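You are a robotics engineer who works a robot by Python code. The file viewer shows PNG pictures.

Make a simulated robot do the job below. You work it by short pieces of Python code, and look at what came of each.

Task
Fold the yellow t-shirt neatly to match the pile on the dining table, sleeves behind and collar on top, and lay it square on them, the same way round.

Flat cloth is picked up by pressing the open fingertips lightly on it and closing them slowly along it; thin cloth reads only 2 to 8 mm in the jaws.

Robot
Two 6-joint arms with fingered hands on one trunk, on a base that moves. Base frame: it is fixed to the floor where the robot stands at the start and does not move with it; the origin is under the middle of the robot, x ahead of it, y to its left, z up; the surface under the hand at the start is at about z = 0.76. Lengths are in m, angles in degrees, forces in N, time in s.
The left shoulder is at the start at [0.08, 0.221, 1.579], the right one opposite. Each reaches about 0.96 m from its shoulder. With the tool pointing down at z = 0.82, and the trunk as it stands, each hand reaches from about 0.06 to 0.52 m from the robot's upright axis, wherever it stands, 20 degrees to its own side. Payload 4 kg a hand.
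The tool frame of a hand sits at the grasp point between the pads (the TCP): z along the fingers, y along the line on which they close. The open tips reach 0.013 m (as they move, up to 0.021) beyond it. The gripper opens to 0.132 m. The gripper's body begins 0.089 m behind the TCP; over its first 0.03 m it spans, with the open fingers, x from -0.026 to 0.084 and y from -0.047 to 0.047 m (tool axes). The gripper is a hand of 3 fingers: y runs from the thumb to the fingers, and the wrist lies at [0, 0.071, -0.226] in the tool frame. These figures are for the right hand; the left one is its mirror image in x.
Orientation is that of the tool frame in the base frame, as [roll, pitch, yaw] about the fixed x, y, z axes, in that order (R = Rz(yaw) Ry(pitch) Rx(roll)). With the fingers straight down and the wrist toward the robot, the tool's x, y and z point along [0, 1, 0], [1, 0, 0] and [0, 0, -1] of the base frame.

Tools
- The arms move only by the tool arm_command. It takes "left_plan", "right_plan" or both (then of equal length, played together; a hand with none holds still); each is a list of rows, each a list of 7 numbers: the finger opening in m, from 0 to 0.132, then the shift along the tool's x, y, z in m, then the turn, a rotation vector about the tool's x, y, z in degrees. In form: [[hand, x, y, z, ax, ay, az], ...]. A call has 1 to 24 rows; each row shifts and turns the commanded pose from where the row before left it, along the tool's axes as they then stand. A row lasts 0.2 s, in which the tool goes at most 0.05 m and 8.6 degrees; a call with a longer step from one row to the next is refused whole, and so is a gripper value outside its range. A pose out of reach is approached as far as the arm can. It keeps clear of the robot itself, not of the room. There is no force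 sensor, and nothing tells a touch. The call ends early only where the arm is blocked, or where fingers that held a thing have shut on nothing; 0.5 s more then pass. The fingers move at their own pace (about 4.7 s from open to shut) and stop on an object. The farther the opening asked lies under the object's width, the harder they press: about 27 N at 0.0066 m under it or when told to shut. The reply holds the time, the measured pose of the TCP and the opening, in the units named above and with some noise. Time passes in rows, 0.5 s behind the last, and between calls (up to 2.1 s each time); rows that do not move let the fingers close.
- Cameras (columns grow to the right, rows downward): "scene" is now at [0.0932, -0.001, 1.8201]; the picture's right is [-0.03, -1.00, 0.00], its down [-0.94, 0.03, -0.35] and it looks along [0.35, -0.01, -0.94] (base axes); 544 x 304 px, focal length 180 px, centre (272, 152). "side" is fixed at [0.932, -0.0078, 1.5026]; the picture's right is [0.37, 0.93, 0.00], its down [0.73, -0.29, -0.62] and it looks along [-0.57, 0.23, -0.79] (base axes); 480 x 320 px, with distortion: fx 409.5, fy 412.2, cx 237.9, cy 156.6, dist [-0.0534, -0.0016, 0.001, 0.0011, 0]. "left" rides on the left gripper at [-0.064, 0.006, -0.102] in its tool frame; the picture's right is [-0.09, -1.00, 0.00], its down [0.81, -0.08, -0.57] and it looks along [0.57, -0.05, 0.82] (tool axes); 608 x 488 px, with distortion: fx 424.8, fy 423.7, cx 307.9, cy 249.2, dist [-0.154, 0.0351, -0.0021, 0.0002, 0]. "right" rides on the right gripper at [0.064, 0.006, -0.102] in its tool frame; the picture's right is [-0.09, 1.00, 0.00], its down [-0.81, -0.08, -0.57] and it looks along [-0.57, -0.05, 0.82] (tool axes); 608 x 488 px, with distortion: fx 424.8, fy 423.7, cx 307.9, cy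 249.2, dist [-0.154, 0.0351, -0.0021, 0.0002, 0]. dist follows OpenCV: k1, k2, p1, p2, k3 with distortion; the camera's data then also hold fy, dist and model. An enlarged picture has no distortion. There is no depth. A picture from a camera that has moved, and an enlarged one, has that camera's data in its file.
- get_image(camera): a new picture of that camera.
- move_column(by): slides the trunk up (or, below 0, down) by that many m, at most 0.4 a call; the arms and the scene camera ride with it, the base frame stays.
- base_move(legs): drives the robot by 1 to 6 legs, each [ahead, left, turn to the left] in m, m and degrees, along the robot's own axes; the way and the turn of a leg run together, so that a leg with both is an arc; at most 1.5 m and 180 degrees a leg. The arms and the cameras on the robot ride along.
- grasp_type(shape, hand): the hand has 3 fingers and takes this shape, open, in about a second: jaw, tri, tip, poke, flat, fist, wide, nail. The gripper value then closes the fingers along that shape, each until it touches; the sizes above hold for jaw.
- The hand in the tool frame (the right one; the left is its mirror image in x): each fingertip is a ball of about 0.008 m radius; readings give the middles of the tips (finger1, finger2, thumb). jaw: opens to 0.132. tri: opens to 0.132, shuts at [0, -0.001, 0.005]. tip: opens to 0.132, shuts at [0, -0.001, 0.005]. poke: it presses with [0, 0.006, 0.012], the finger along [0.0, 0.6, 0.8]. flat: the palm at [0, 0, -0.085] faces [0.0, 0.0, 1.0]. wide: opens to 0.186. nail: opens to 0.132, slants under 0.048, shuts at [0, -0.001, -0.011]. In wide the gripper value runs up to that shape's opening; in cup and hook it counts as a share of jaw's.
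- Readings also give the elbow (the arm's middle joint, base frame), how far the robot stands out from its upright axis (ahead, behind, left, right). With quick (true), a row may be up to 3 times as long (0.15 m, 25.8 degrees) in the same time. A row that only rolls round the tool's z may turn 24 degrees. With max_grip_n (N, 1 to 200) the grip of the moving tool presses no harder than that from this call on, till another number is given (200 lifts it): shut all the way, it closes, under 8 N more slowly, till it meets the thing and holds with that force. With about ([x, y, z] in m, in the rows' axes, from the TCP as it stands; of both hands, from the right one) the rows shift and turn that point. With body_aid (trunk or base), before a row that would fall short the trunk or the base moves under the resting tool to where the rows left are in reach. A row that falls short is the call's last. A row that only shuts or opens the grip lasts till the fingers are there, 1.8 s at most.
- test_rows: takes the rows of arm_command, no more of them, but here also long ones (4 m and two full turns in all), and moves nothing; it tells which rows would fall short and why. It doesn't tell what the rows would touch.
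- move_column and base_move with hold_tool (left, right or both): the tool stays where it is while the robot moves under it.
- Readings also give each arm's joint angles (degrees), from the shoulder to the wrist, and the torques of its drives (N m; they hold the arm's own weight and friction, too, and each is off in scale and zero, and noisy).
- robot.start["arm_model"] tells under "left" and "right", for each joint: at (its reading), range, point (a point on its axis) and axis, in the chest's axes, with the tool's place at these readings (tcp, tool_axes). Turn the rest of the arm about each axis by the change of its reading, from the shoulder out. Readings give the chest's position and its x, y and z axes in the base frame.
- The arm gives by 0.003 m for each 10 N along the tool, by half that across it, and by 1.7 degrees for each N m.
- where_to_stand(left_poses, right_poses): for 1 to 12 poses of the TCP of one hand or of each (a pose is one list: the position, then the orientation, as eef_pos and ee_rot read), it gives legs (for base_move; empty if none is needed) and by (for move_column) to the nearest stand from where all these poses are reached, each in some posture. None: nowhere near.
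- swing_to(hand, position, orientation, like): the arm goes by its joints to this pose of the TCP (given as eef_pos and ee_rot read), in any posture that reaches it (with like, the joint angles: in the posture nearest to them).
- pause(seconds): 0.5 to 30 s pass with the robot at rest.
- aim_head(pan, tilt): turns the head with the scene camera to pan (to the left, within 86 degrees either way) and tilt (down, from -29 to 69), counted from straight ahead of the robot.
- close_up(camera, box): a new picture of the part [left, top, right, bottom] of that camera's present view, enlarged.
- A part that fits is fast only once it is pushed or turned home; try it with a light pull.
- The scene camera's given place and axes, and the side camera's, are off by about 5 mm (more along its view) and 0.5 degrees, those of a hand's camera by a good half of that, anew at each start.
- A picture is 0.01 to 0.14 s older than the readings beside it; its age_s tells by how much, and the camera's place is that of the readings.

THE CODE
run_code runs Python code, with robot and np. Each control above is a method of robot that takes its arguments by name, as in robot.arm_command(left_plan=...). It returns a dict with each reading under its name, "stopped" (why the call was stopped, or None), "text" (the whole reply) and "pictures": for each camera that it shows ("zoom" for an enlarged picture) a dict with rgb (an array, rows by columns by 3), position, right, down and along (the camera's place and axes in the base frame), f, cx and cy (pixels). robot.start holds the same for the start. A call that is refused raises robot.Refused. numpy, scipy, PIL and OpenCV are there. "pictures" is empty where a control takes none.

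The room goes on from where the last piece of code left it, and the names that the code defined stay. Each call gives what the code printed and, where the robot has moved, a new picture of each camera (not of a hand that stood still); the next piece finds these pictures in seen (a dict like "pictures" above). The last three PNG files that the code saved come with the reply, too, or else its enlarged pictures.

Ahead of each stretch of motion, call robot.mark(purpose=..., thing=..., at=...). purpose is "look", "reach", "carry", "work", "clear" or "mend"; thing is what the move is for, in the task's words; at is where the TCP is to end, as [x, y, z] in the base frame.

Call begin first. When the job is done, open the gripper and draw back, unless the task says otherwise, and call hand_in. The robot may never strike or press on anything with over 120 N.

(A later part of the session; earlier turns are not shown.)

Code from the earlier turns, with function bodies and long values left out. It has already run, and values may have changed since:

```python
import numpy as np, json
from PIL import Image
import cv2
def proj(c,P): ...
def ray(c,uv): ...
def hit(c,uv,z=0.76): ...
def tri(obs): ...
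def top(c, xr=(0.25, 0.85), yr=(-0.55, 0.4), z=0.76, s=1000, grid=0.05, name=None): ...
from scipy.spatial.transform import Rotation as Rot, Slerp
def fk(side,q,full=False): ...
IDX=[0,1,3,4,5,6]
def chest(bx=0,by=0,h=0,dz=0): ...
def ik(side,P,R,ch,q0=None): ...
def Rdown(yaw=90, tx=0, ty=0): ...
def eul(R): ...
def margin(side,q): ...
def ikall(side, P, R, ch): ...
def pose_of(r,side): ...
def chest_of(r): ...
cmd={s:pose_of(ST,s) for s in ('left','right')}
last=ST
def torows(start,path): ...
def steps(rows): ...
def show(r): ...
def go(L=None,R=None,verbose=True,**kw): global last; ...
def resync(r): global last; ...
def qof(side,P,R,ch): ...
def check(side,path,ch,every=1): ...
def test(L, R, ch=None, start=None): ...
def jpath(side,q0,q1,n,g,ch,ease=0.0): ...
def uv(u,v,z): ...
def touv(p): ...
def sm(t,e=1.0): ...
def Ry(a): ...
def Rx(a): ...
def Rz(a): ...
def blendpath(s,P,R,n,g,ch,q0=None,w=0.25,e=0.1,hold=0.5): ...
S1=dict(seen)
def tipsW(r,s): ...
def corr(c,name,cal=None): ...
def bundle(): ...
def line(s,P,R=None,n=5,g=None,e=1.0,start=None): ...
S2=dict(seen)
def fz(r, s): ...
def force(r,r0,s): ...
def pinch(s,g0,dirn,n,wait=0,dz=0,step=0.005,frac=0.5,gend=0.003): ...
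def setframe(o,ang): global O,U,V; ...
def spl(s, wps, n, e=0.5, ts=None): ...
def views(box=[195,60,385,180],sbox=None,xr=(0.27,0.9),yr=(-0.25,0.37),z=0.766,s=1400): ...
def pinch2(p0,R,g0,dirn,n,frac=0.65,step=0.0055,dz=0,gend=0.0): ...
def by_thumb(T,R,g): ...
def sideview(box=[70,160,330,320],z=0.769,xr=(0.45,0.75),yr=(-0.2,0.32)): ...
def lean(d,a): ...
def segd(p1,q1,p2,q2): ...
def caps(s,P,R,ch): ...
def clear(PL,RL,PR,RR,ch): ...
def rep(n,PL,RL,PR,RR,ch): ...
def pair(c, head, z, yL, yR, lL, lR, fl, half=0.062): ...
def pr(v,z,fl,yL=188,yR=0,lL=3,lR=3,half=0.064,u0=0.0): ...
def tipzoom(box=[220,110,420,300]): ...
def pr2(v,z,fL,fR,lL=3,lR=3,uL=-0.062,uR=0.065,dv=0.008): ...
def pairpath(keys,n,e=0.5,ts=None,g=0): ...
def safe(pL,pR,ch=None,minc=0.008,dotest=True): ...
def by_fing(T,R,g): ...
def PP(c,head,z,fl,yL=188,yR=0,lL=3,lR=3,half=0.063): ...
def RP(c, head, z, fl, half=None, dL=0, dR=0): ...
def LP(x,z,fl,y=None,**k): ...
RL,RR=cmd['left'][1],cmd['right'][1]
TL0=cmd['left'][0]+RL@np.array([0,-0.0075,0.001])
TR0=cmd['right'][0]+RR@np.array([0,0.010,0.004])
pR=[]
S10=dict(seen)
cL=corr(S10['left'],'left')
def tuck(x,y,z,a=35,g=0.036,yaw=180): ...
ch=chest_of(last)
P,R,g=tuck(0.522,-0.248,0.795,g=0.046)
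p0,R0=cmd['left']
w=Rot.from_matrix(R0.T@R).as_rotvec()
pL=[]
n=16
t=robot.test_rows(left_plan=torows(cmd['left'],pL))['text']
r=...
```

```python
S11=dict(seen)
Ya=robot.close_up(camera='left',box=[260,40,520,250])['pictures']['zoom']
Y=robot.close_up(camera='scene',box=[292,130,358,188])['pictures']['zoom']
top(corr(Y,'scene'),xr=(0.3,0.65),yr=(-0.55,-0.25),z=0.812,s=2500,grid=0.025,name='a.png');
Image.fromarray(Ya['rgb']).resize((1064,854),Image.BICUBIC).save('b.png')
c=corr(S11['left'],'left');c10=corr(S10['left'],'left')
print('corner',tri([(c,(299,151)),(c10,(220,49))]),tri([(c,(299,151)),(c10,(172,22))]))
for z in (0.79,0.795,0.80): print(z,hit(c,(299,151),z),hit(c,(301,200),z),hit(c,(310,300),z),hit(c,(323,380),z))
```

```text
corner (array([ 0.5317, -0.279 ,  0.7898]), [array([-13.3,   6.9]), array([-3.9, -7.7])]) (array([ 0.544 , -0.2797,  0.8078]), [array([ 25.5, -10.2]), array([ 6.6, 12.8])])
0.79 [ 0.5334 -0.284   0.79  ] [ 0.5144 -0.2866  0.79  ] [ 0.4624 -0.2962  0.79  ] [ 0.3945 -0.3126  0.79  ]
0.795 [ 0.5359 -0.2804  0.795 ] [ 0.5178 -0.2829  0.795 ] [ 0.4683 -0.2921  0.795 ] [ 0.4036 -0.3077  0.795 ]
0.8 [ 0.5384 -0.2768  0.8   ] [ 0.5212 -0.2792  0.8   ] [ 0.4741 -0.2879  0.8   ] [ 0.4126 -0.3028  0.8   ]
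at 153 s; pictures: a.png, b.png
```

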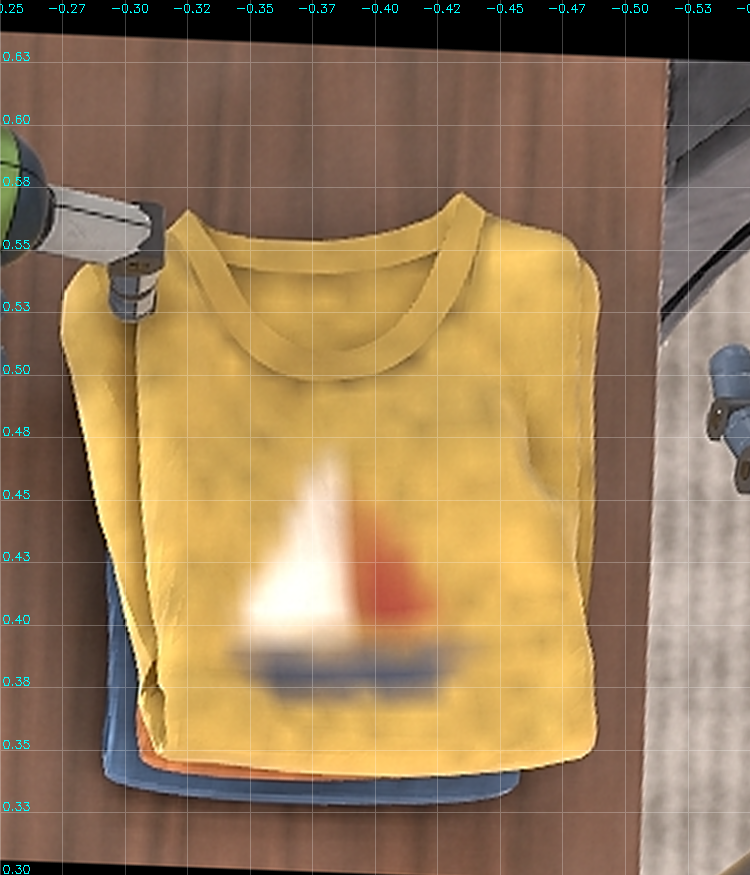

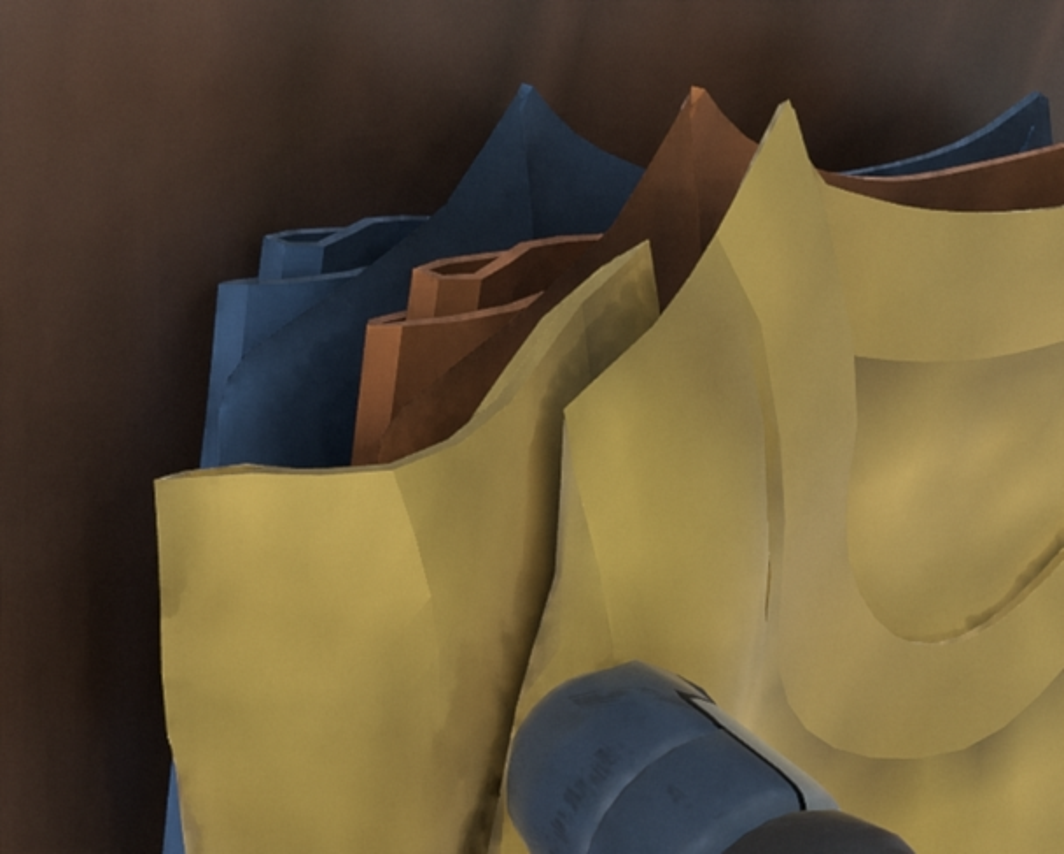

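```python
robot.mark(purpose='work',thing='yellow t-shirt, tuck the left crease in',at=list(tuck(0.514,-0.297,0.799,g=0.046)[0]))
pL=spl('left',[tuck(0.514,-0.266,0.796,g=0.046),tuck(0.514,-0.297,0.799,g=0.046)],12,e=0.6,ts=[0.35,1])
r=go(pL,None)
Y=robot.close_up(camera='scene',box=[292,130,358,188])['pictures']['zoom']
top(corr(Y,'scene'),xr=(0.3,0.65),yr=(-0.55,-0.25),z=0.812,s=2500,grid=0.025,name='a.png');
```

```text
t 156.6 stopped None base [0.0701, -0.0963, 0.3] chest [0.0769, -0.0995, 1.5054]
left [ 0.515  -0.3193  0.8205] [-145.0, 0.0, 179.9] open 0.0454 err mm [ 1.   0.2 -0.4] deg [-0.   0.  -0.1]
   q [-35.7, 19.5, 0.0, 41.4, 93.1, -52.4, 64.6] tq [-0.13, 15.66, -0.93, 4.76, 0.86, -0.77, -0.29] tips [[-0.011, 0.0308, 0.0051], [0.011, 0.0311, 0.0045], [-0.0006, -0.0318, 0.0041]]
right [ 0.5031 -0.5297  0.8853] [-144.6, 2.2, -89.7] open 0.0398 err mm [ 1.1 -0.2 -0.5] deg [-0.   0.1  0. ]
   q [54.6, -15.0, 0.0, 93.7, 80.3, -53.6, 88.7] tq [-2.05, 3.63, -0.06, 8.23, 0.8, -0.09, -0.09] tips [[0.0113, 0.0273, 0.0048], [-0.0123, 0.0275, 0.0055], [-0.0001, -0.0301, 0.0033]]
at 157 s; pictures: scene, left, side, a.png
```

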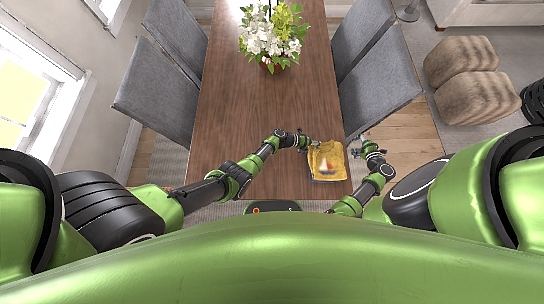

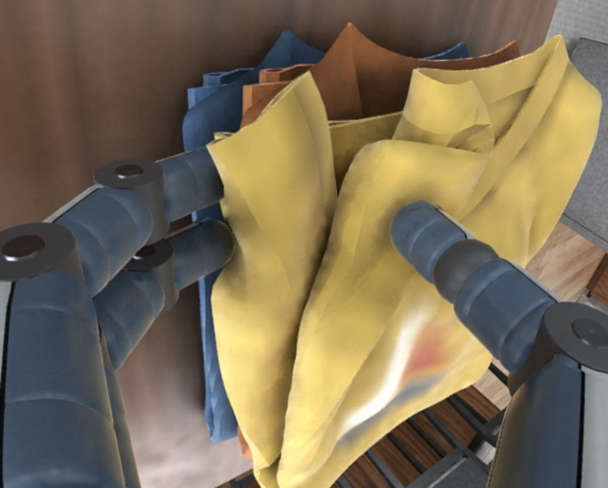

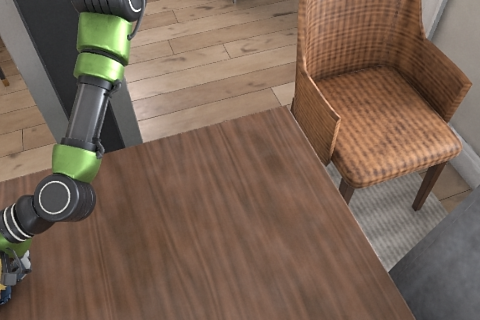

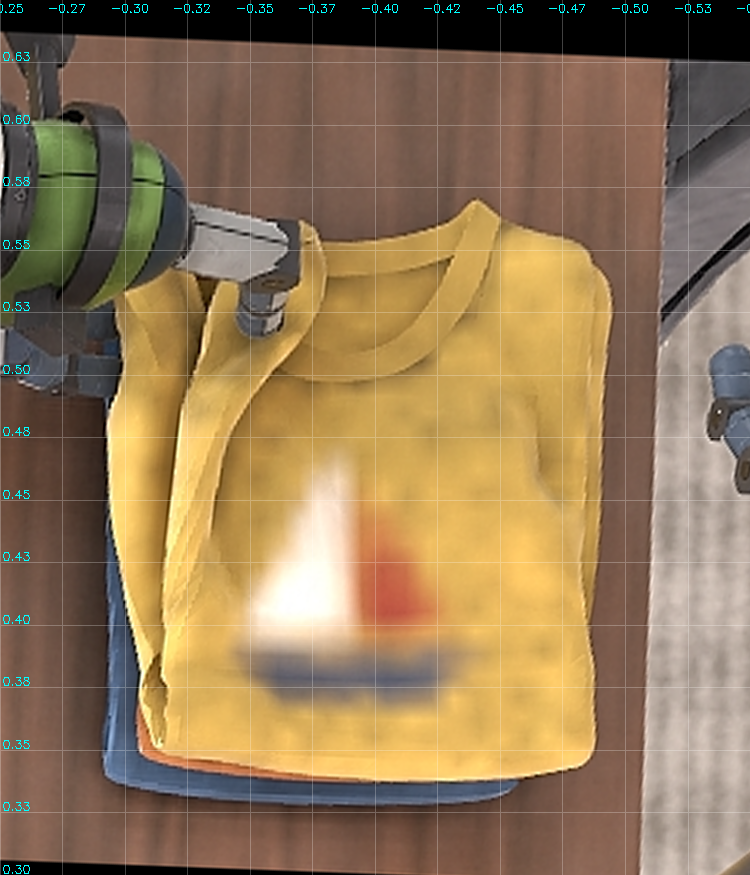

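```python
S12={k:robot.get_image(camera=k)['pictures'][k] for k in ('left','right','side')}
Ya=robot.close_up(camera='left',box=[170,20,530,310])['pictures']['zoom']
Yb=robot.close_up(camera='right',box=[260,280,500,488])['pictures']['zoom']
Yz=robot.close_up(camera='scene',box=[298,133,348,168])['pictures']['zoom']
Image.fromarray(Ya['rgb']).resize((1064,854),Image.BICUBIC).save('a.png')
Image.fromarray(Yb['rgb']).save('b.png')
Image.fromarray(Yz['rgb']).resize((1088,608),Image.BICUBIC).save('c.png')
print(tipsW(last,'left'))
```

```text
[[ 0.526  -0.297   0.7987]
 [ 0.504  -0.2964  0.799 ]
 [ 0.5156 -0.3477  0.8354]]
at 157 s; pictures: a.png, b.png, c.png
```

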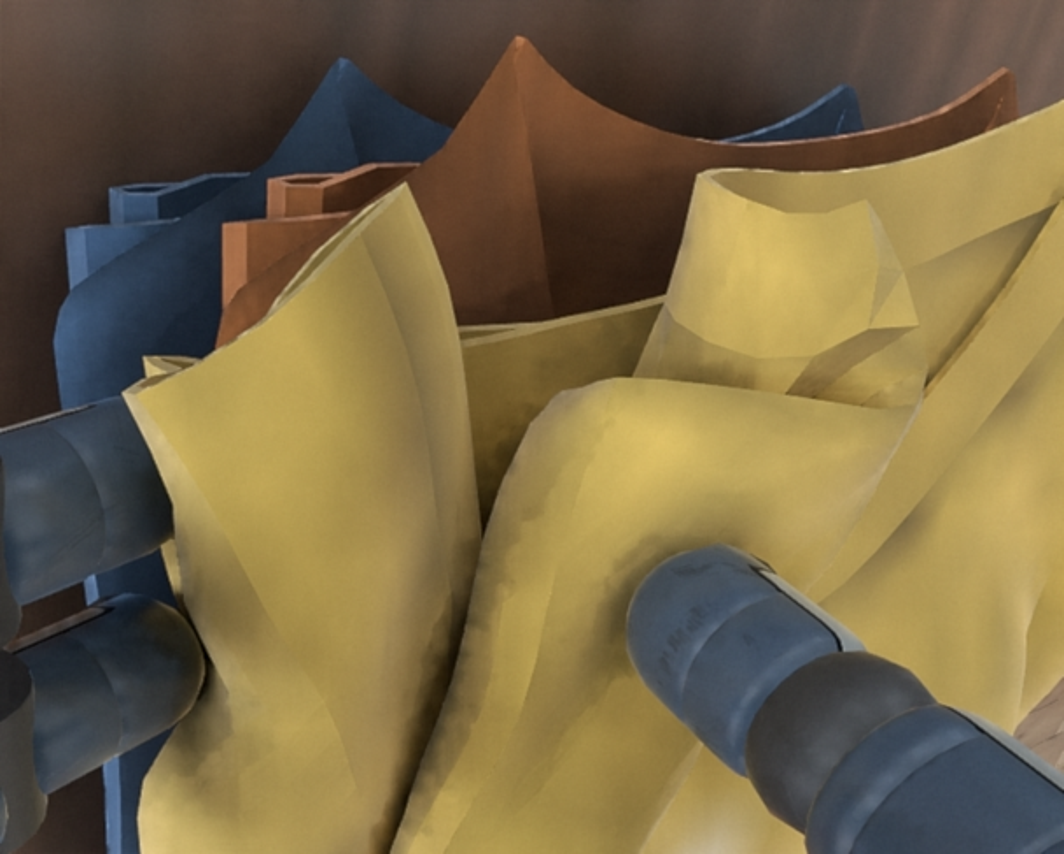

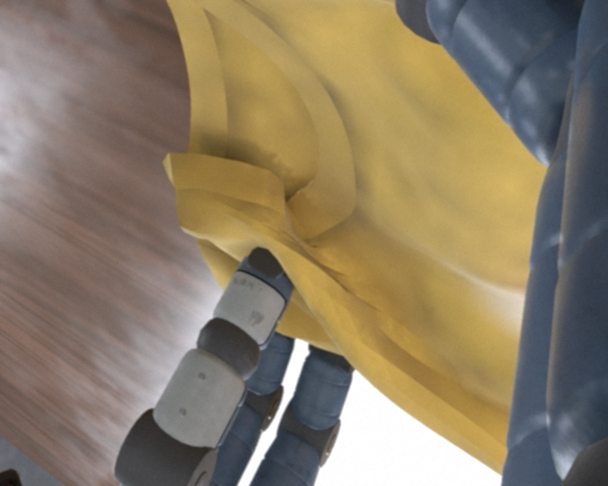

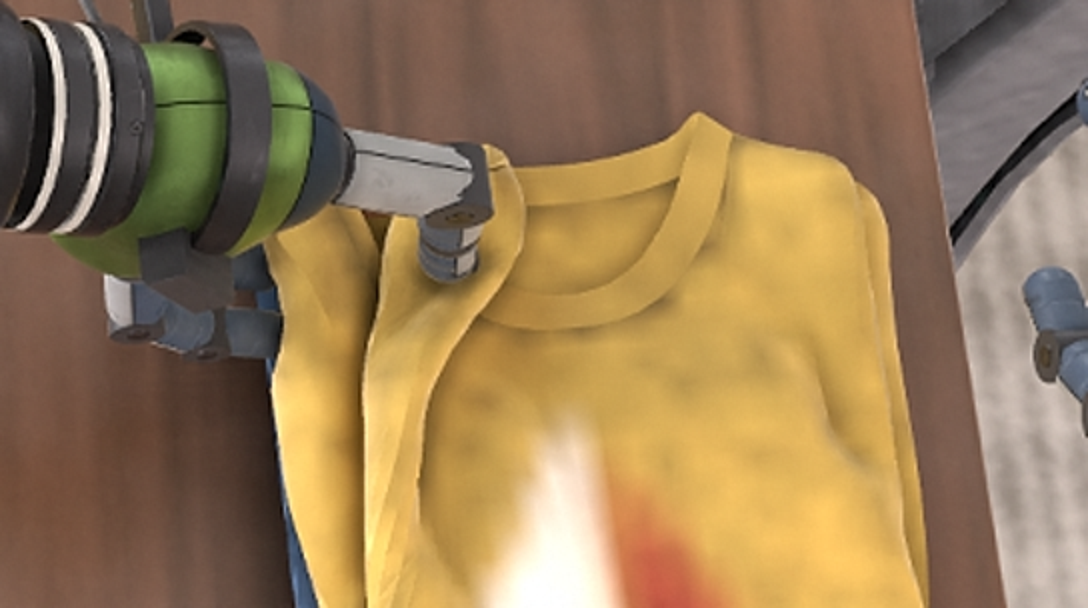

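```python
a=corr(Ya,'left');b=corr(Yb,'right');s_=corr(Yz,'scene')
k=1/1.75
def epi(c1,p,c2,zs=(0.80,0.81,0.82,0.83,0.84),sc=1):
    return [(z,np.round(hit(c1,p,z)[:2],3).tolist(),np.round(proj(c2,hit(c1,p,z))*sc).astype(int).tolist()) for z in zs]
for n,p in [('flap corner',(405,185)),('roll corner',(124,393)),('top sh corner',(560,393)),('top sh edge',(480,550)),('top edge2',(392,850)),('collar fold',(700,175)),('collar tip',(868,201)),('hem edge',(560,320))]:
    print(n);print('  R',epi(a,np.array(p)*k,b));print('  S',[x[2] for x in epi(a,np.array(p)*k,s_,sc=2)])
Ys=robot.close_up(camera='side',box=[0,230,60,320])['pictures']['zoom']
Image.fromarray(Ys['rgb']).resize((960,640),Image.BICUBIC).save('a.png')
g=cv2.convertScaleAbs(Yb['rgb'],alpha=1.6,beta=-90);Image.fromarray(g).resize((1216,972),Image.BICUBIC).save('b.png')
```

```text
flap corner
  R [(0.8, [0.553, -0.33], [215, 175]), (0.81, [0.555, -0.322], [195, 204]), (0.82, [0.558, -0.315], [176, 233]), (0.83, [0.561, -0.308], [156, 263]), (0.84, [0.563, -0.301], [136, 292])]
  S [[353, 187], [336, 168], [319, 149], [301, 130], [283, 110]]
roll corner
  R [(0.8, [0.535, -0.298], [260, 247]), (0.81, [0.54, -0.294], [236, 269]), (0.82, [0.544, -0.29], [213, 290]), (0.83, [0.548, -0.286], [189, 312]), (0.84, [0.553, -0.282], [165, 334])]
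  S [[263, 240], [254, 217], [245, 192], [236, 168], [226, 143]]
top sh corner
  R [(0.8, [0.526, -0.356], [279, 156]), (0.81, [0.532, -0.347], [251, 190]), (0.82, [0.537, -0.337], [223, 224]), (0.83, [0.542, -0.327], [196, 256]), (0.84, [0.547, -0.317], [169, 289])]
  S [[445, 259], [420, 234], [394, 207], [367, 181], [340, 154]]
top sh edge
  R [(0.8, [0.506, -0.347], [336, 201]), (0.81, [0.513, -0.338], [301, 231]), (0.82, [0.521, -0.329], [267, 260]), (0.83, [0.528, -0.32], [234, 288]), (0.84, [0.535, -0.311], [201, 316])]
  S [[423, 319], [399, 288], [375, 256], [351, 224], [326, 191]]
top edge2
  R [(0.8, [0.456, -0.338], [492, 292]), (0.81, [0.468, -0.33], [436, 313]), (0.82, [0.48, -0.322], [383, 333]), (0.83, [0.492, -0.314], [332, 353]), (0.84, [0.505, -0.306], [283, 372])]
  S [[414, 471], [390, 424], [367, 378], [343, 330], [319, 283]]
collar fold
  R [(0.8, [0.552, -0.374], [210, 93]), (0.81, [0.554, -0.362], [190, 133]), (0.82, [0.557, -0.35], [169, 173]), (0.83, [0.56, -0.339], [149, 212]), (0.84, [0.563, -0.327], [129, 251])]
  S [[488, 185], [459, 167], [429, 148], [398, 128], [367, 109]]
collar tip
  R [(0.8, [0.546, -0.409], [218, 18]), (0.81, [0.55, -0.394], [195, 70]), (0.82, [0.553, -0.379], [172, 121]), (0.83, [0.556, -0.364], [151, 169]), (0.84, [0.559, -0.349], [129, 217])]
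  S [[601, 196], [561, 176], [520, 156], [479, 136], [437, 115]]
hem edge
  R [(0.8, [0.536, -0.354], [254, 149]), (0.81, [0.54, -0.345], [229, 183]), (0.82, [0.545, -0.335], [204, 217]), (0.83, [0.549, -0.325], [179, 250]), (0.84, [0.553, -0.316], [155, 283])]
  S [[435, 232], [411, 209], [385, 185], [360, 162], [334, 137]]
at 157 s; pictures: a.png, b.png
```

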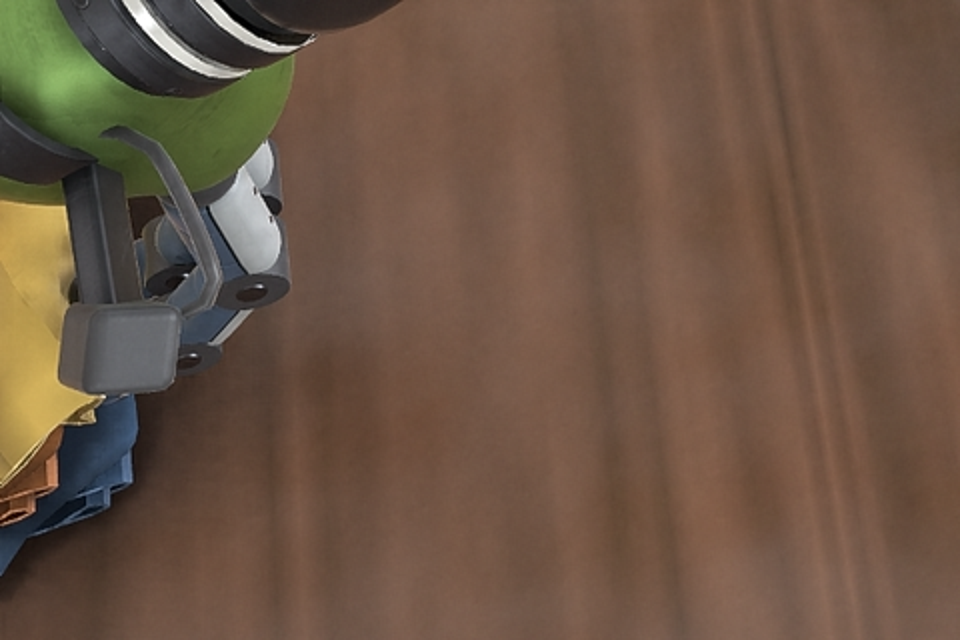

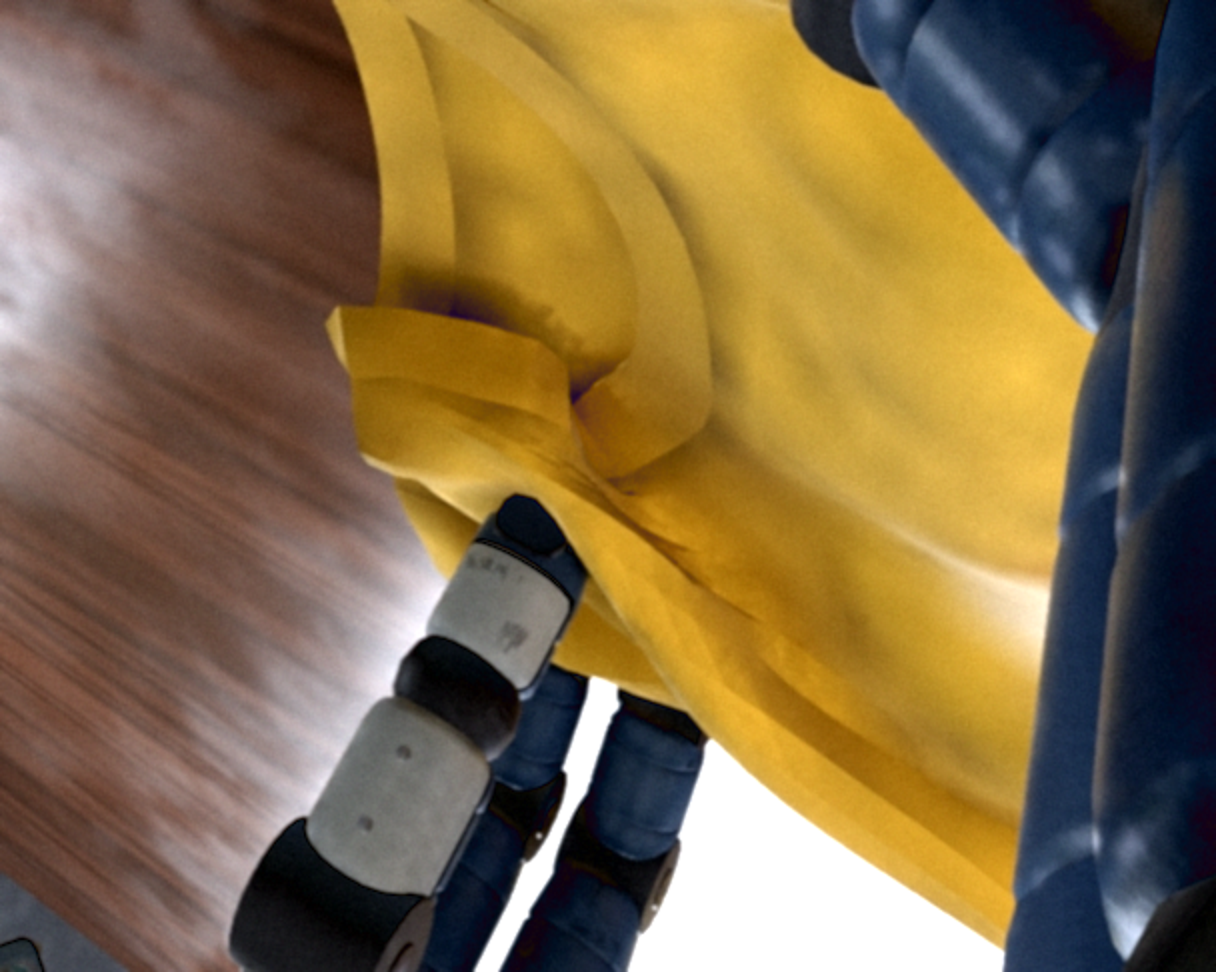

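```python
pL=[];n=8
for i in range(1,n+1):
    t=min(1,i/7);pL.append(tuck(0.514,-0.297-0.002*t,0.799+0.0035*t,a=35+8*t,g=0.046-0.0245*t))
check('left',pL,chest_of(last),2)
print([np.round(p+R@np.array([0,-(g/2+.008),.004]),3).tolist() for p,R,g in pL])
t=robot.test_rows(left_plan=torows(cmd['left'],pL))['text'];print(t)
if t.startswith('every'):
    robot.mark(purpose='mend',thing='yellow t-shirt, draw the left shoulder back',at=list(pL[-1][0]))
    r=go(pL,None)
    Y=robot.close_up(camera='scene',box=[292,130,358,188])['pictures']['zoom']
    top(corr(Y,'scene'),xr=(0.3,0.65),yr=(-0.55,-0.25),z=0.812,s=2500,grid=0.025,name='a.png');
```

```text
l 0 [ 0.514 -0.318  0.821] [-35.  19.  43.  93. -54.  65.] 41.0
l 2 [ 0.514 -0.315  0.82 ] [-34.  19.  41.  97. -56.  62.] 38.9
l 4 [ 0.514 -0.312  0.82 ] [-33.  20.  38. 100. -58.  58.] 36.3
l 6 [ 0.514 -0.309  0.819] [-32.  21.  35. 103. -60.  54.] 32.8
l 7 [ 0.514 -0.309  0.819] [-32.  21.  35. 103. -60.  54.] 32.8
[[0.514, -0.344, 0.835], [0.514, -0.341, 0.834], [0.514, -0.338, 0.833], [0.514, -0.335, 0.832], [0.514, -0.332, 0.831], [0.514, -0.329, 0.83], [0.514, -0.326, 0.829], [0.514, -0.326, 0.829]]
every row is in reach
left fingertips at the last pose, as now bent (base frame): [[0.527, -0.29, 0.794], [0.503, -0.29, 0.794], [0.515, -0.336, 0.837]]
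t 159.6 stopped None base [0.0701, -0.0963, 0.3] chest [0.077, -0.0995, 1.5054]
left [ 0.5145 -0.3089  0.8187] [-137.0, 0.0, 180.0] open 0.0161 err mm [ 0.5  0.4 -0.2] deg [-0.  0. -0.]
   q [-32.6, 21.6, 0.0, 31.7, 104.5, -60.3, 51.4] tq [-0.09, 16.54, 0.07, 4.08, 0.62, -1.05, -0.26] tips [[-0.0118, 0.0157, 0.0053], [0.0114, 0.0151, 0.0049], [0.0005, -0.0174, 0.0043]]
right [ 0.5031 -0.5296  0.8853] [-144.6, 2.2, -89.7] open 0.0398 err mm [ 1.1 -0.1 -0.5] deg [-0.   0.1  0. ]
   q [54.6, -15.0, 0.0, 93.7, 80.3, -53.6, 88.7] tq [-2.0, 3.82, -0.02, 8.31, 0.77, -0.08, -0.1] tips [[0.0113, 0.0273, 0.0048], [-0.0123, 0.0275, 0.0055], [-0.0001, -0.0301, 0.0033]]
at 160 s; pictures: scene, left, side, a.png
```

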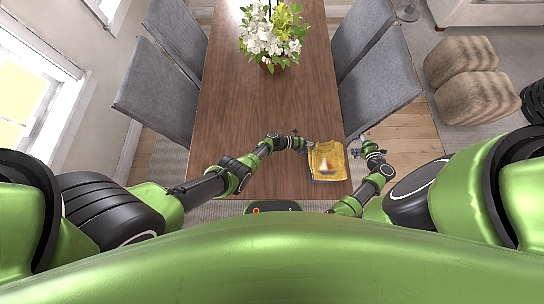

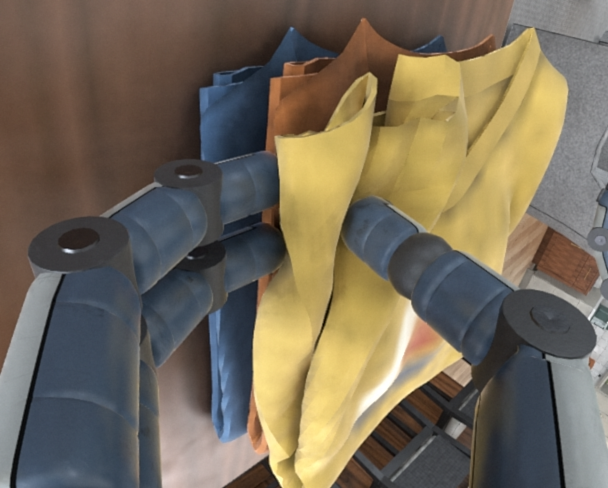

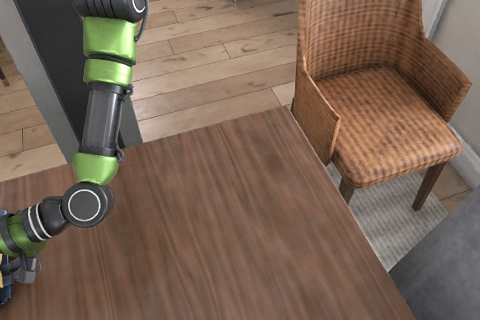

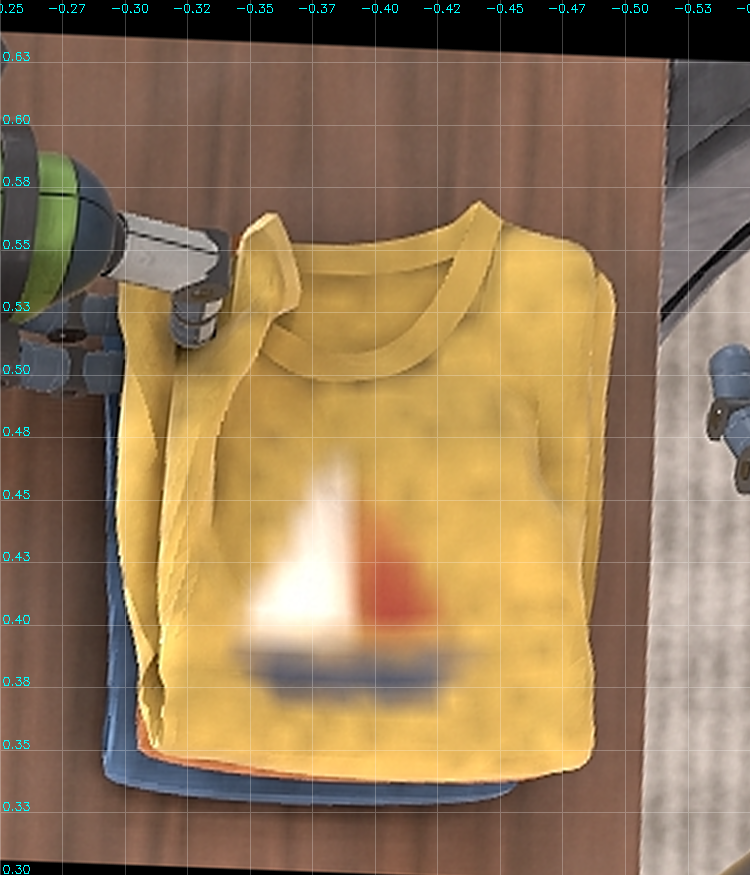

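```python
pL=spl('left',[tuck(0.514,-0.301,0.804,a=36,g=0.036),tuck(0.516,-0.303,0.822,a=32,g=0.040),tuck(0.518,-0.300,0.84,a=30,g=0.040)],14,e=0.4,ts=[0.42,0.72,1])
t=robot.test_rows(left_plan=torows(cmd['left'],pL))['text'];print(t)
if t.startswith('every'):
    robot.mark(purpose='mend',thing='yellow t-shirt, free the left shoulder from the flap',at=list(pL[-1][0]))
    r=go(pL,None)
    def look3(lbox=[170,20,530,310]):
        global Ya,Yb,Yz
        Ya=robot.close_up(camera='left',box=lbox)['pictures']['zoom']
        Yb=robot.close_up(camera='right',box=[260,280,500,488])['pictures']['zoom']
        Yz=robot.close_up(camera='scene',box=[298,133,348,168])['pictures']['zoom']
        Image.fromarray(Ya['rgb']).resize((1216,976),Image.BICUBIC).save('a.png')
        Image.fromarray(cv2.convertScaleAbs(Yb['rgb'],alpha=1.4,beta=-50)).save('b.png')
        Image.fromarray(Yz['rgb']).resize((1088,608),Image.BICUBIC).save('c.png')
    look3()
```

```text
every row is in reach
left fingertips at the last pose, as now bent (base frame): [[0.531, -0.311, 0.846], [0.507, -0.311, 0.846], [0.519, -0.339, 0.863]]
t 163.9 stopped None base [0.0701, -0.0963, 0.3] chest [0.0768, -0.0995, 1.5054]
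left [ 0.5191 -0.3221  0.8574] [-150.2, -0.2, -179.9] open 0.0386 err mm [ 1.1 -0.4 -0.9] deg [0.2 0.2 0.1]
   q [-37.1, 15.8, 0.0, 57.2, 77.6, -50.5, 84.3] tq [0.78, 14.9, 0.13, 6.17, 0.57, -0.45, -0.16] tips [[-0.0122, 0.0282, 0.0058], [0.0123, 0.028, 0.0054], [-0.0002, -0.0292, 0.0037]]
right [ 0.5031 -0.5297  0.8853] [-144.6, 2.2, -89.7] open 0.0398 err mm [ 1.1 -0.2 -0.5] deg [-0.   0.1  0. ]
   q [54.6, -15.0, 0.0, 93.6, 80.3, -53.5, 88.7] tq [-1.89, 3.48, 0.01, 8.25, 0.75, -0.08, -0.08] tips [[0.0113, 0.0273, 0.0048], [-0.0123, 0.0275, 0.0055], [-0.0001, -0.0301, 0.0033]]
at 165 s; pictures: scene, left, side, a.png, b.png, c.png
```

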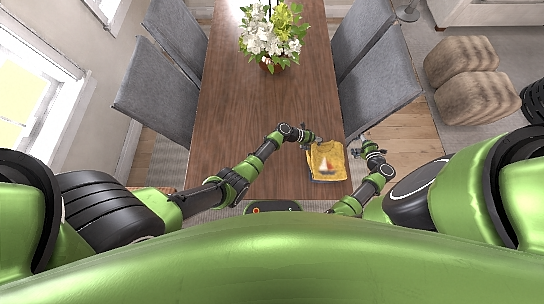

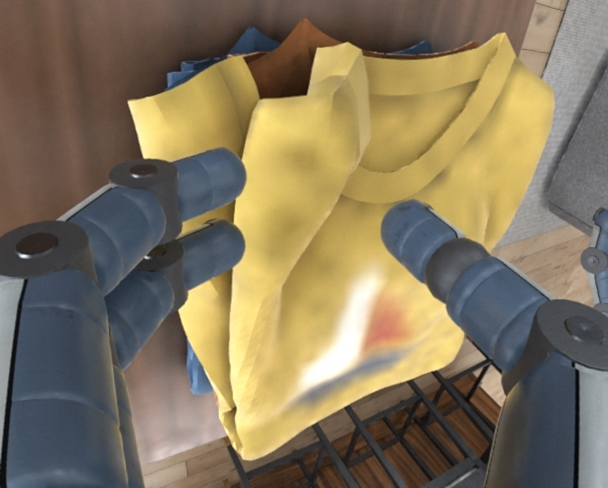

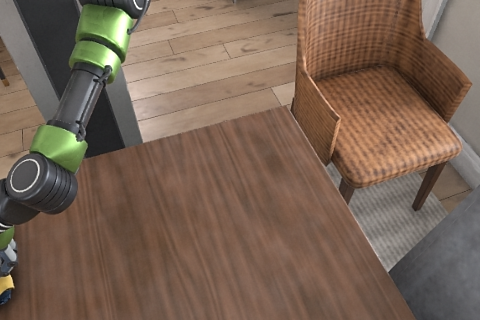

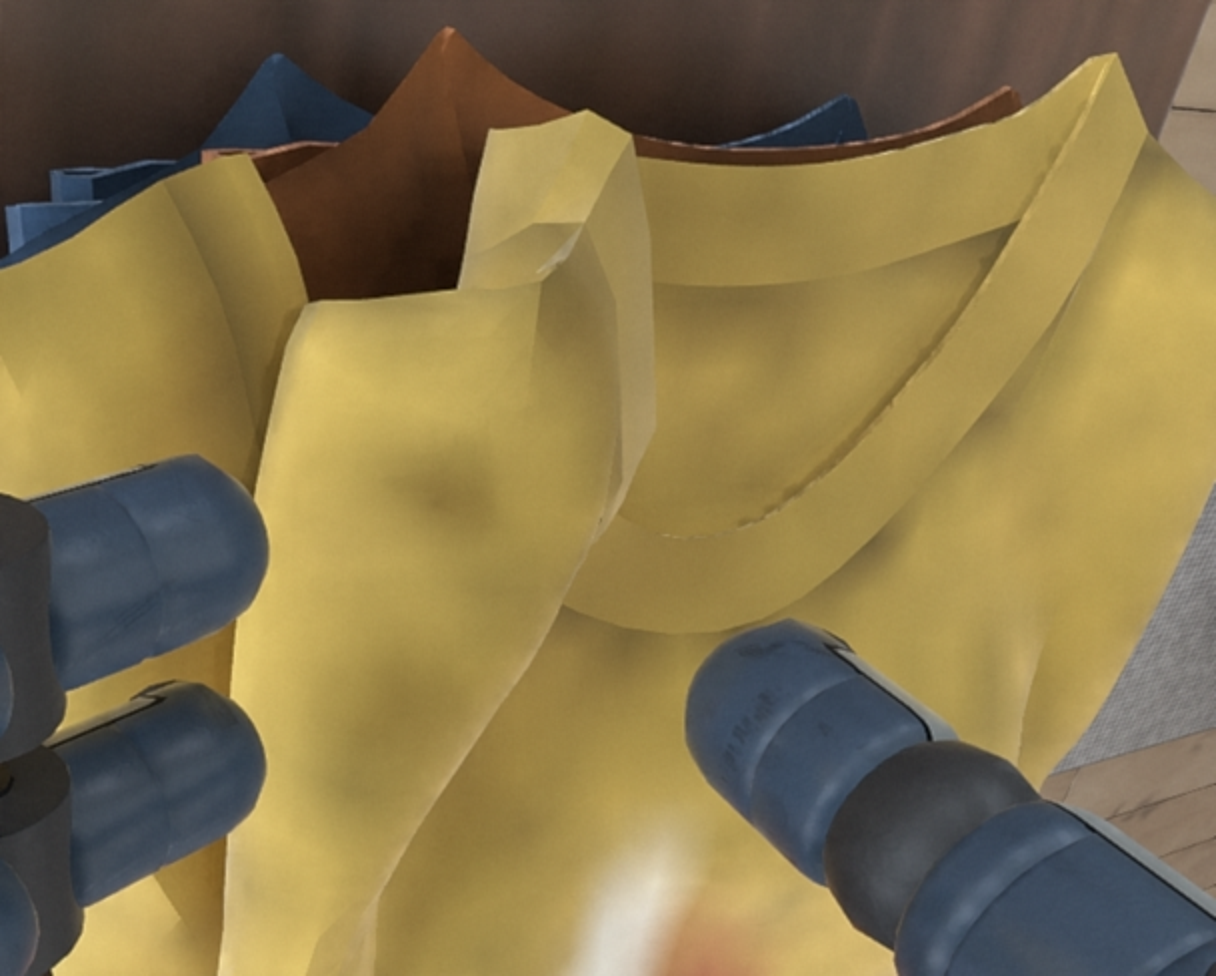

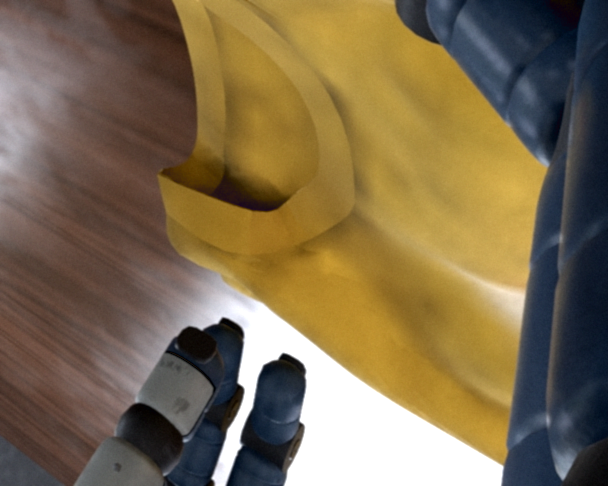

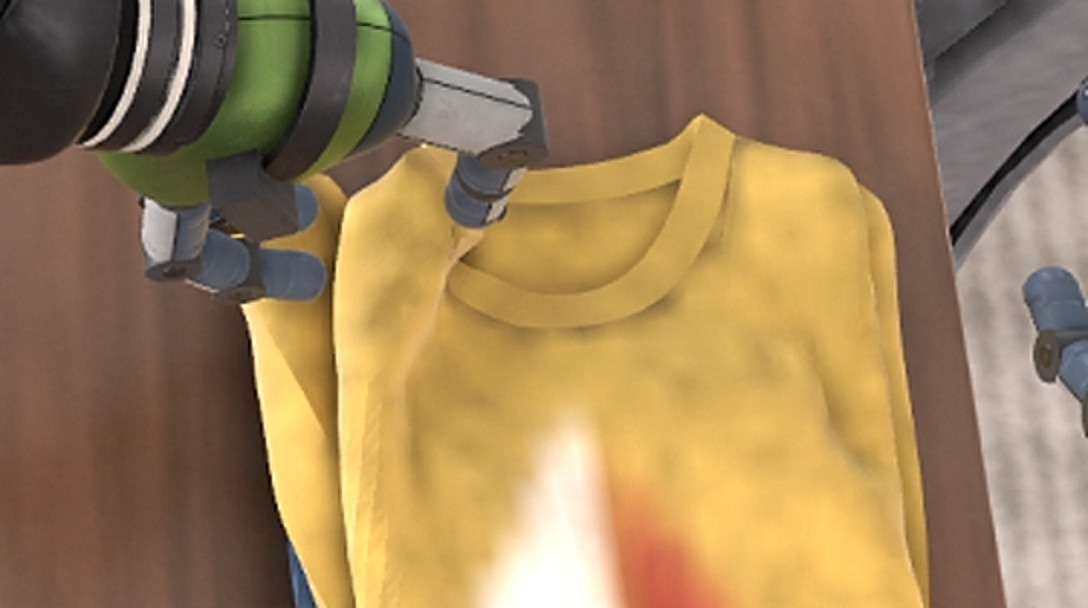

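```python
S13=dict(seen)
a=corr(S13['left'],'left');s_=corr(Yz,'scene');az=corr(Ya,'left');b=corr(Yb,'right')
print('top sh corner',tri([(az,(152,151)),(s_,(174,101))]))
print('collar tip',tri([(az,(294,55)),(b,(158,175))]))
print('flap corner',tri([(az,(124,77)),(s_,(160,86))]))
for z in (0.795,0.8,0.805,0.81): print(z,'roll corner',hit(a,(128,101),z),'roll x.49',hit(s_,(122,152),z),'roll',hit(s_,(133,220),z))
for z in (0.81,0.815,0.82,0.825): print(z,'edge',hit(az,(120,300),z),hit(az,(113,450),z),'scene',hit(s_,(168,140),z),hit(s_,(170,200),z))
Y=robot.close_up(camera='scene',box=[292,130,358,188])['pictures']['zoom']
top(corr(Y,'scene'),xr=(0.3,0.65),yr=(-0.55,-0.25),z=0.812,s=2500,grid=0.025,name='a.png');
Ys=robot.close_up(camera='side',box=[0,230,60,320])['pictures']['zoom']
Image.fromarray(Ys['rgb']).resize((960,640),Image.BICUBIC).save('b.png')
```

```text
top sh corner (array([ 0.5422, -0.3246,  0.8136]), [array([-2.4,  0.5]), array([ 0.8, -0.3])])
collar tip (array([ 0.5611, -0.3509,  0.8228]), [array([-3.6,  6.8]), array([-3.6, -2.3])])
flap corner (array([ 0.5554, -0.3191,  0.8088]), [array([-8.2,  1.7]), array([ 2.4, -1. ])])
0.795 roll corner [ 0.5399 -0.286   0.795 ] roll x.49 [ 0.5154 -0.2912  0.795 ] roll [ 0.4691 -0.2935  0.795 ]
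0.8 roll corner [ 0.5414 -0.2853  0.8   ] roll x.49 [ 0.5135 -0.2902  0.8   ] roll [ 0.4674 -0.2925  0.8   ]
0.805 roll corner [ 0.5428 -0.2847  0.805 ] roll x.49 [ 0.5117 -0.2891  0.805 ] roll [ 0.4658 -0.2914  0.805 ]
0.81 roll corner [ 0.5443 -0.284   0.81  ] roll x.49 [ 0.5098 -0.2881  0.81  ] roll [ 0.4642 -0.2904  0.81  ]
0.81 edge [ 0.5061 -0.3193  0.81  ] [ 0.4589 -0.3169  0.81  ] scene [ 0.5168 -0.3182  0.81  ] [ 0.4765 -0.3149  0.81  ]
0.815 edge [ 0.509  -0.3173  0.815 ] [ 0.4636 -0.3151  0.815 ] scene [ 0.5149 -0.317   0.815 ] [ 0.4748 -0.3138  0.815 ]
0.82 edge [ 0.5119 -0.3153  0.82  ] [ 0.4683 -0.3132  0.82  ] scene [ 0.513  -0.3158  0.82  ] [ 0.4731 -0.3126  0.82  ]
0.825 edge [ 0.5148 -0.3133  0.825 ] [ 0.4729 -0.3113  0.825 ] scene [ 0.5111 -0.3146  0.825 ] [ 0.4714 -0.3114  0.825 ]
at 165 s; pictures: a.png, b.png
```

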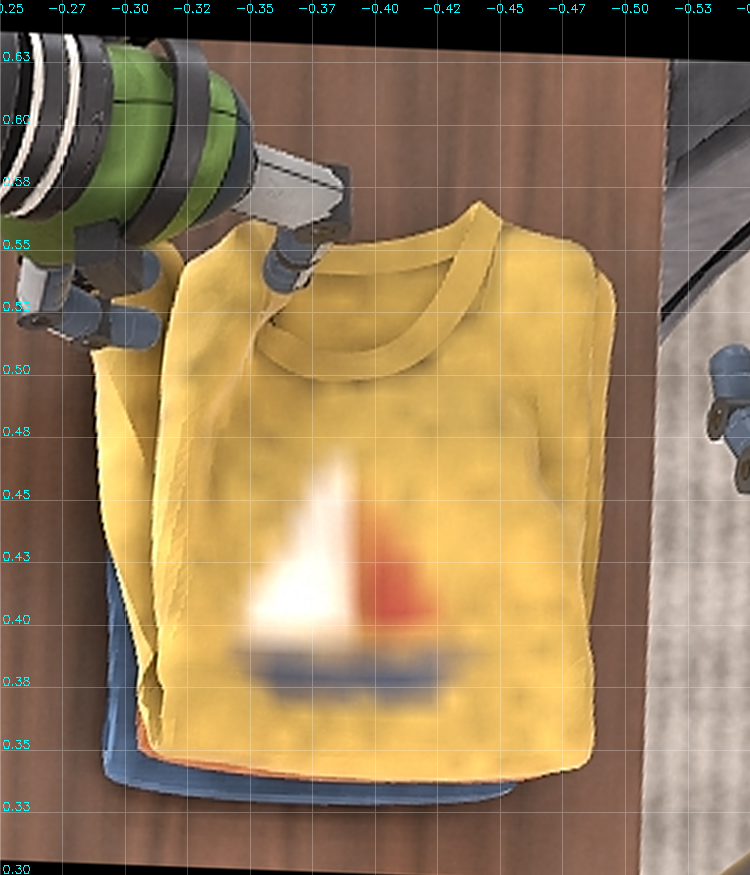

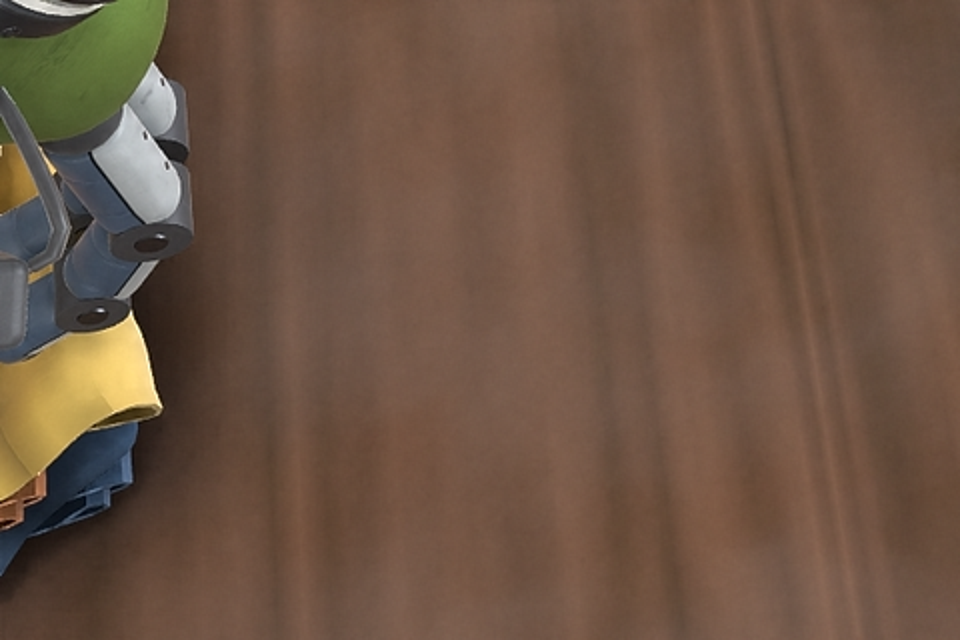

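```python
RRs=lean([-1,0],35)@Rdown(-90)
def stop(ys,z=0.801,x=0.515,g=0.04): return by_fing([x,ys-0.021,z],RRs,g)
pL=spl('left',[tuck(0.514,-0.303,0.826,a=34,g=0.066),tuck(0.512,-0.3065,0.8025,a=35,g=0.07)],14,e=0.7,ts=[0.55,1])
pR=spl('right',[stop(-0.516,0.83),stop(-0.503,0.801)],14,e=0.7,ts=[0.55,1])
print([np.round(p+R@np.array([0,-(g/2+.008),.004]),3).tolist() for p,R,g in pL[::2]])
if safe(pL,pR):
    robot.mark(purpose='mend',thing='yellow t-shirt, narrow the lower half from both sides',at=list(pL[-1][0]))
    R7=last
    r=go(pL,pR)
    for s in ('left','right'): print(s,force(r,R7,s))
    Y=robot.close_up(camera='scene',box=[292,130,358,188])['pictures']['zoom']
    top(corr(Y,'scene'),xr=(0.3,0.65),yr=(-0.55,-0.25),z=0.812,s=2500,grid=0.025,name='a.png');
```

```text
[[0.518, -0.35, 0.869], [0.517, -0.355, 0.871], [0.516, -0.362, 0.872], [0.514, -0.369, 0.873], [0.513, -0.373, 0.869], [0.513, -0.375, 0.861], [0.512, -0.376, 0.855]]
min clr 137 th-palm 13 margins 42.7 51.2 (np.float64(0.0044), np.float64(0.7)) (np.float64(0.0082), np.float64(0.4))
every row is in reach
t 169.1 stopped None base [0.0701, -0.0964, 0.3] chest [0.077, -0.0995, 1.5053]
left [ 0.5132 -0.3384  0.8315] [-145.4, 0.0, -179.8] open 0.072 err mm [1.2 0.5 0.2] deg [0.4 0.  0.2]
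   q [-37.9, 19.8, 0.0, 43.5, 92.2, -49.8, 67.6] tq [-1.66, 14.95, -0.34, 5.78, 0.68, -0.74, -0.21] tips [[-0.0115, 0.0451, 0.0066], [0.012, 0.0435, 0.0064], [-0.0001, -0.0439, 0.0043]]
right [ 0.5359 -0.5254  0.8207] [-144.9, 0.2, -90.1] open 0.0398 err mm [ 0.8 -1.4 -0.5] deg [ 0.2 -0.1 -0.1]
   q [47.7, -9.1, 0.0, 77.1, 90.8, -45.1, 73.5] tq [-1.76, 5.69, 0.07, 7.44, 0.6, -0.36, -0.14] tips [[0.0113, 0.0273, 0.0048], [-0.0123, 0.0275, 0.0055], [-0.0001, -0.0301, 0.0033]]
left [0.8 5.8 3.4]
right [-3.6 -0.5  2.8]
at 170 s; pictures: scene, right, left, side, a.png
```

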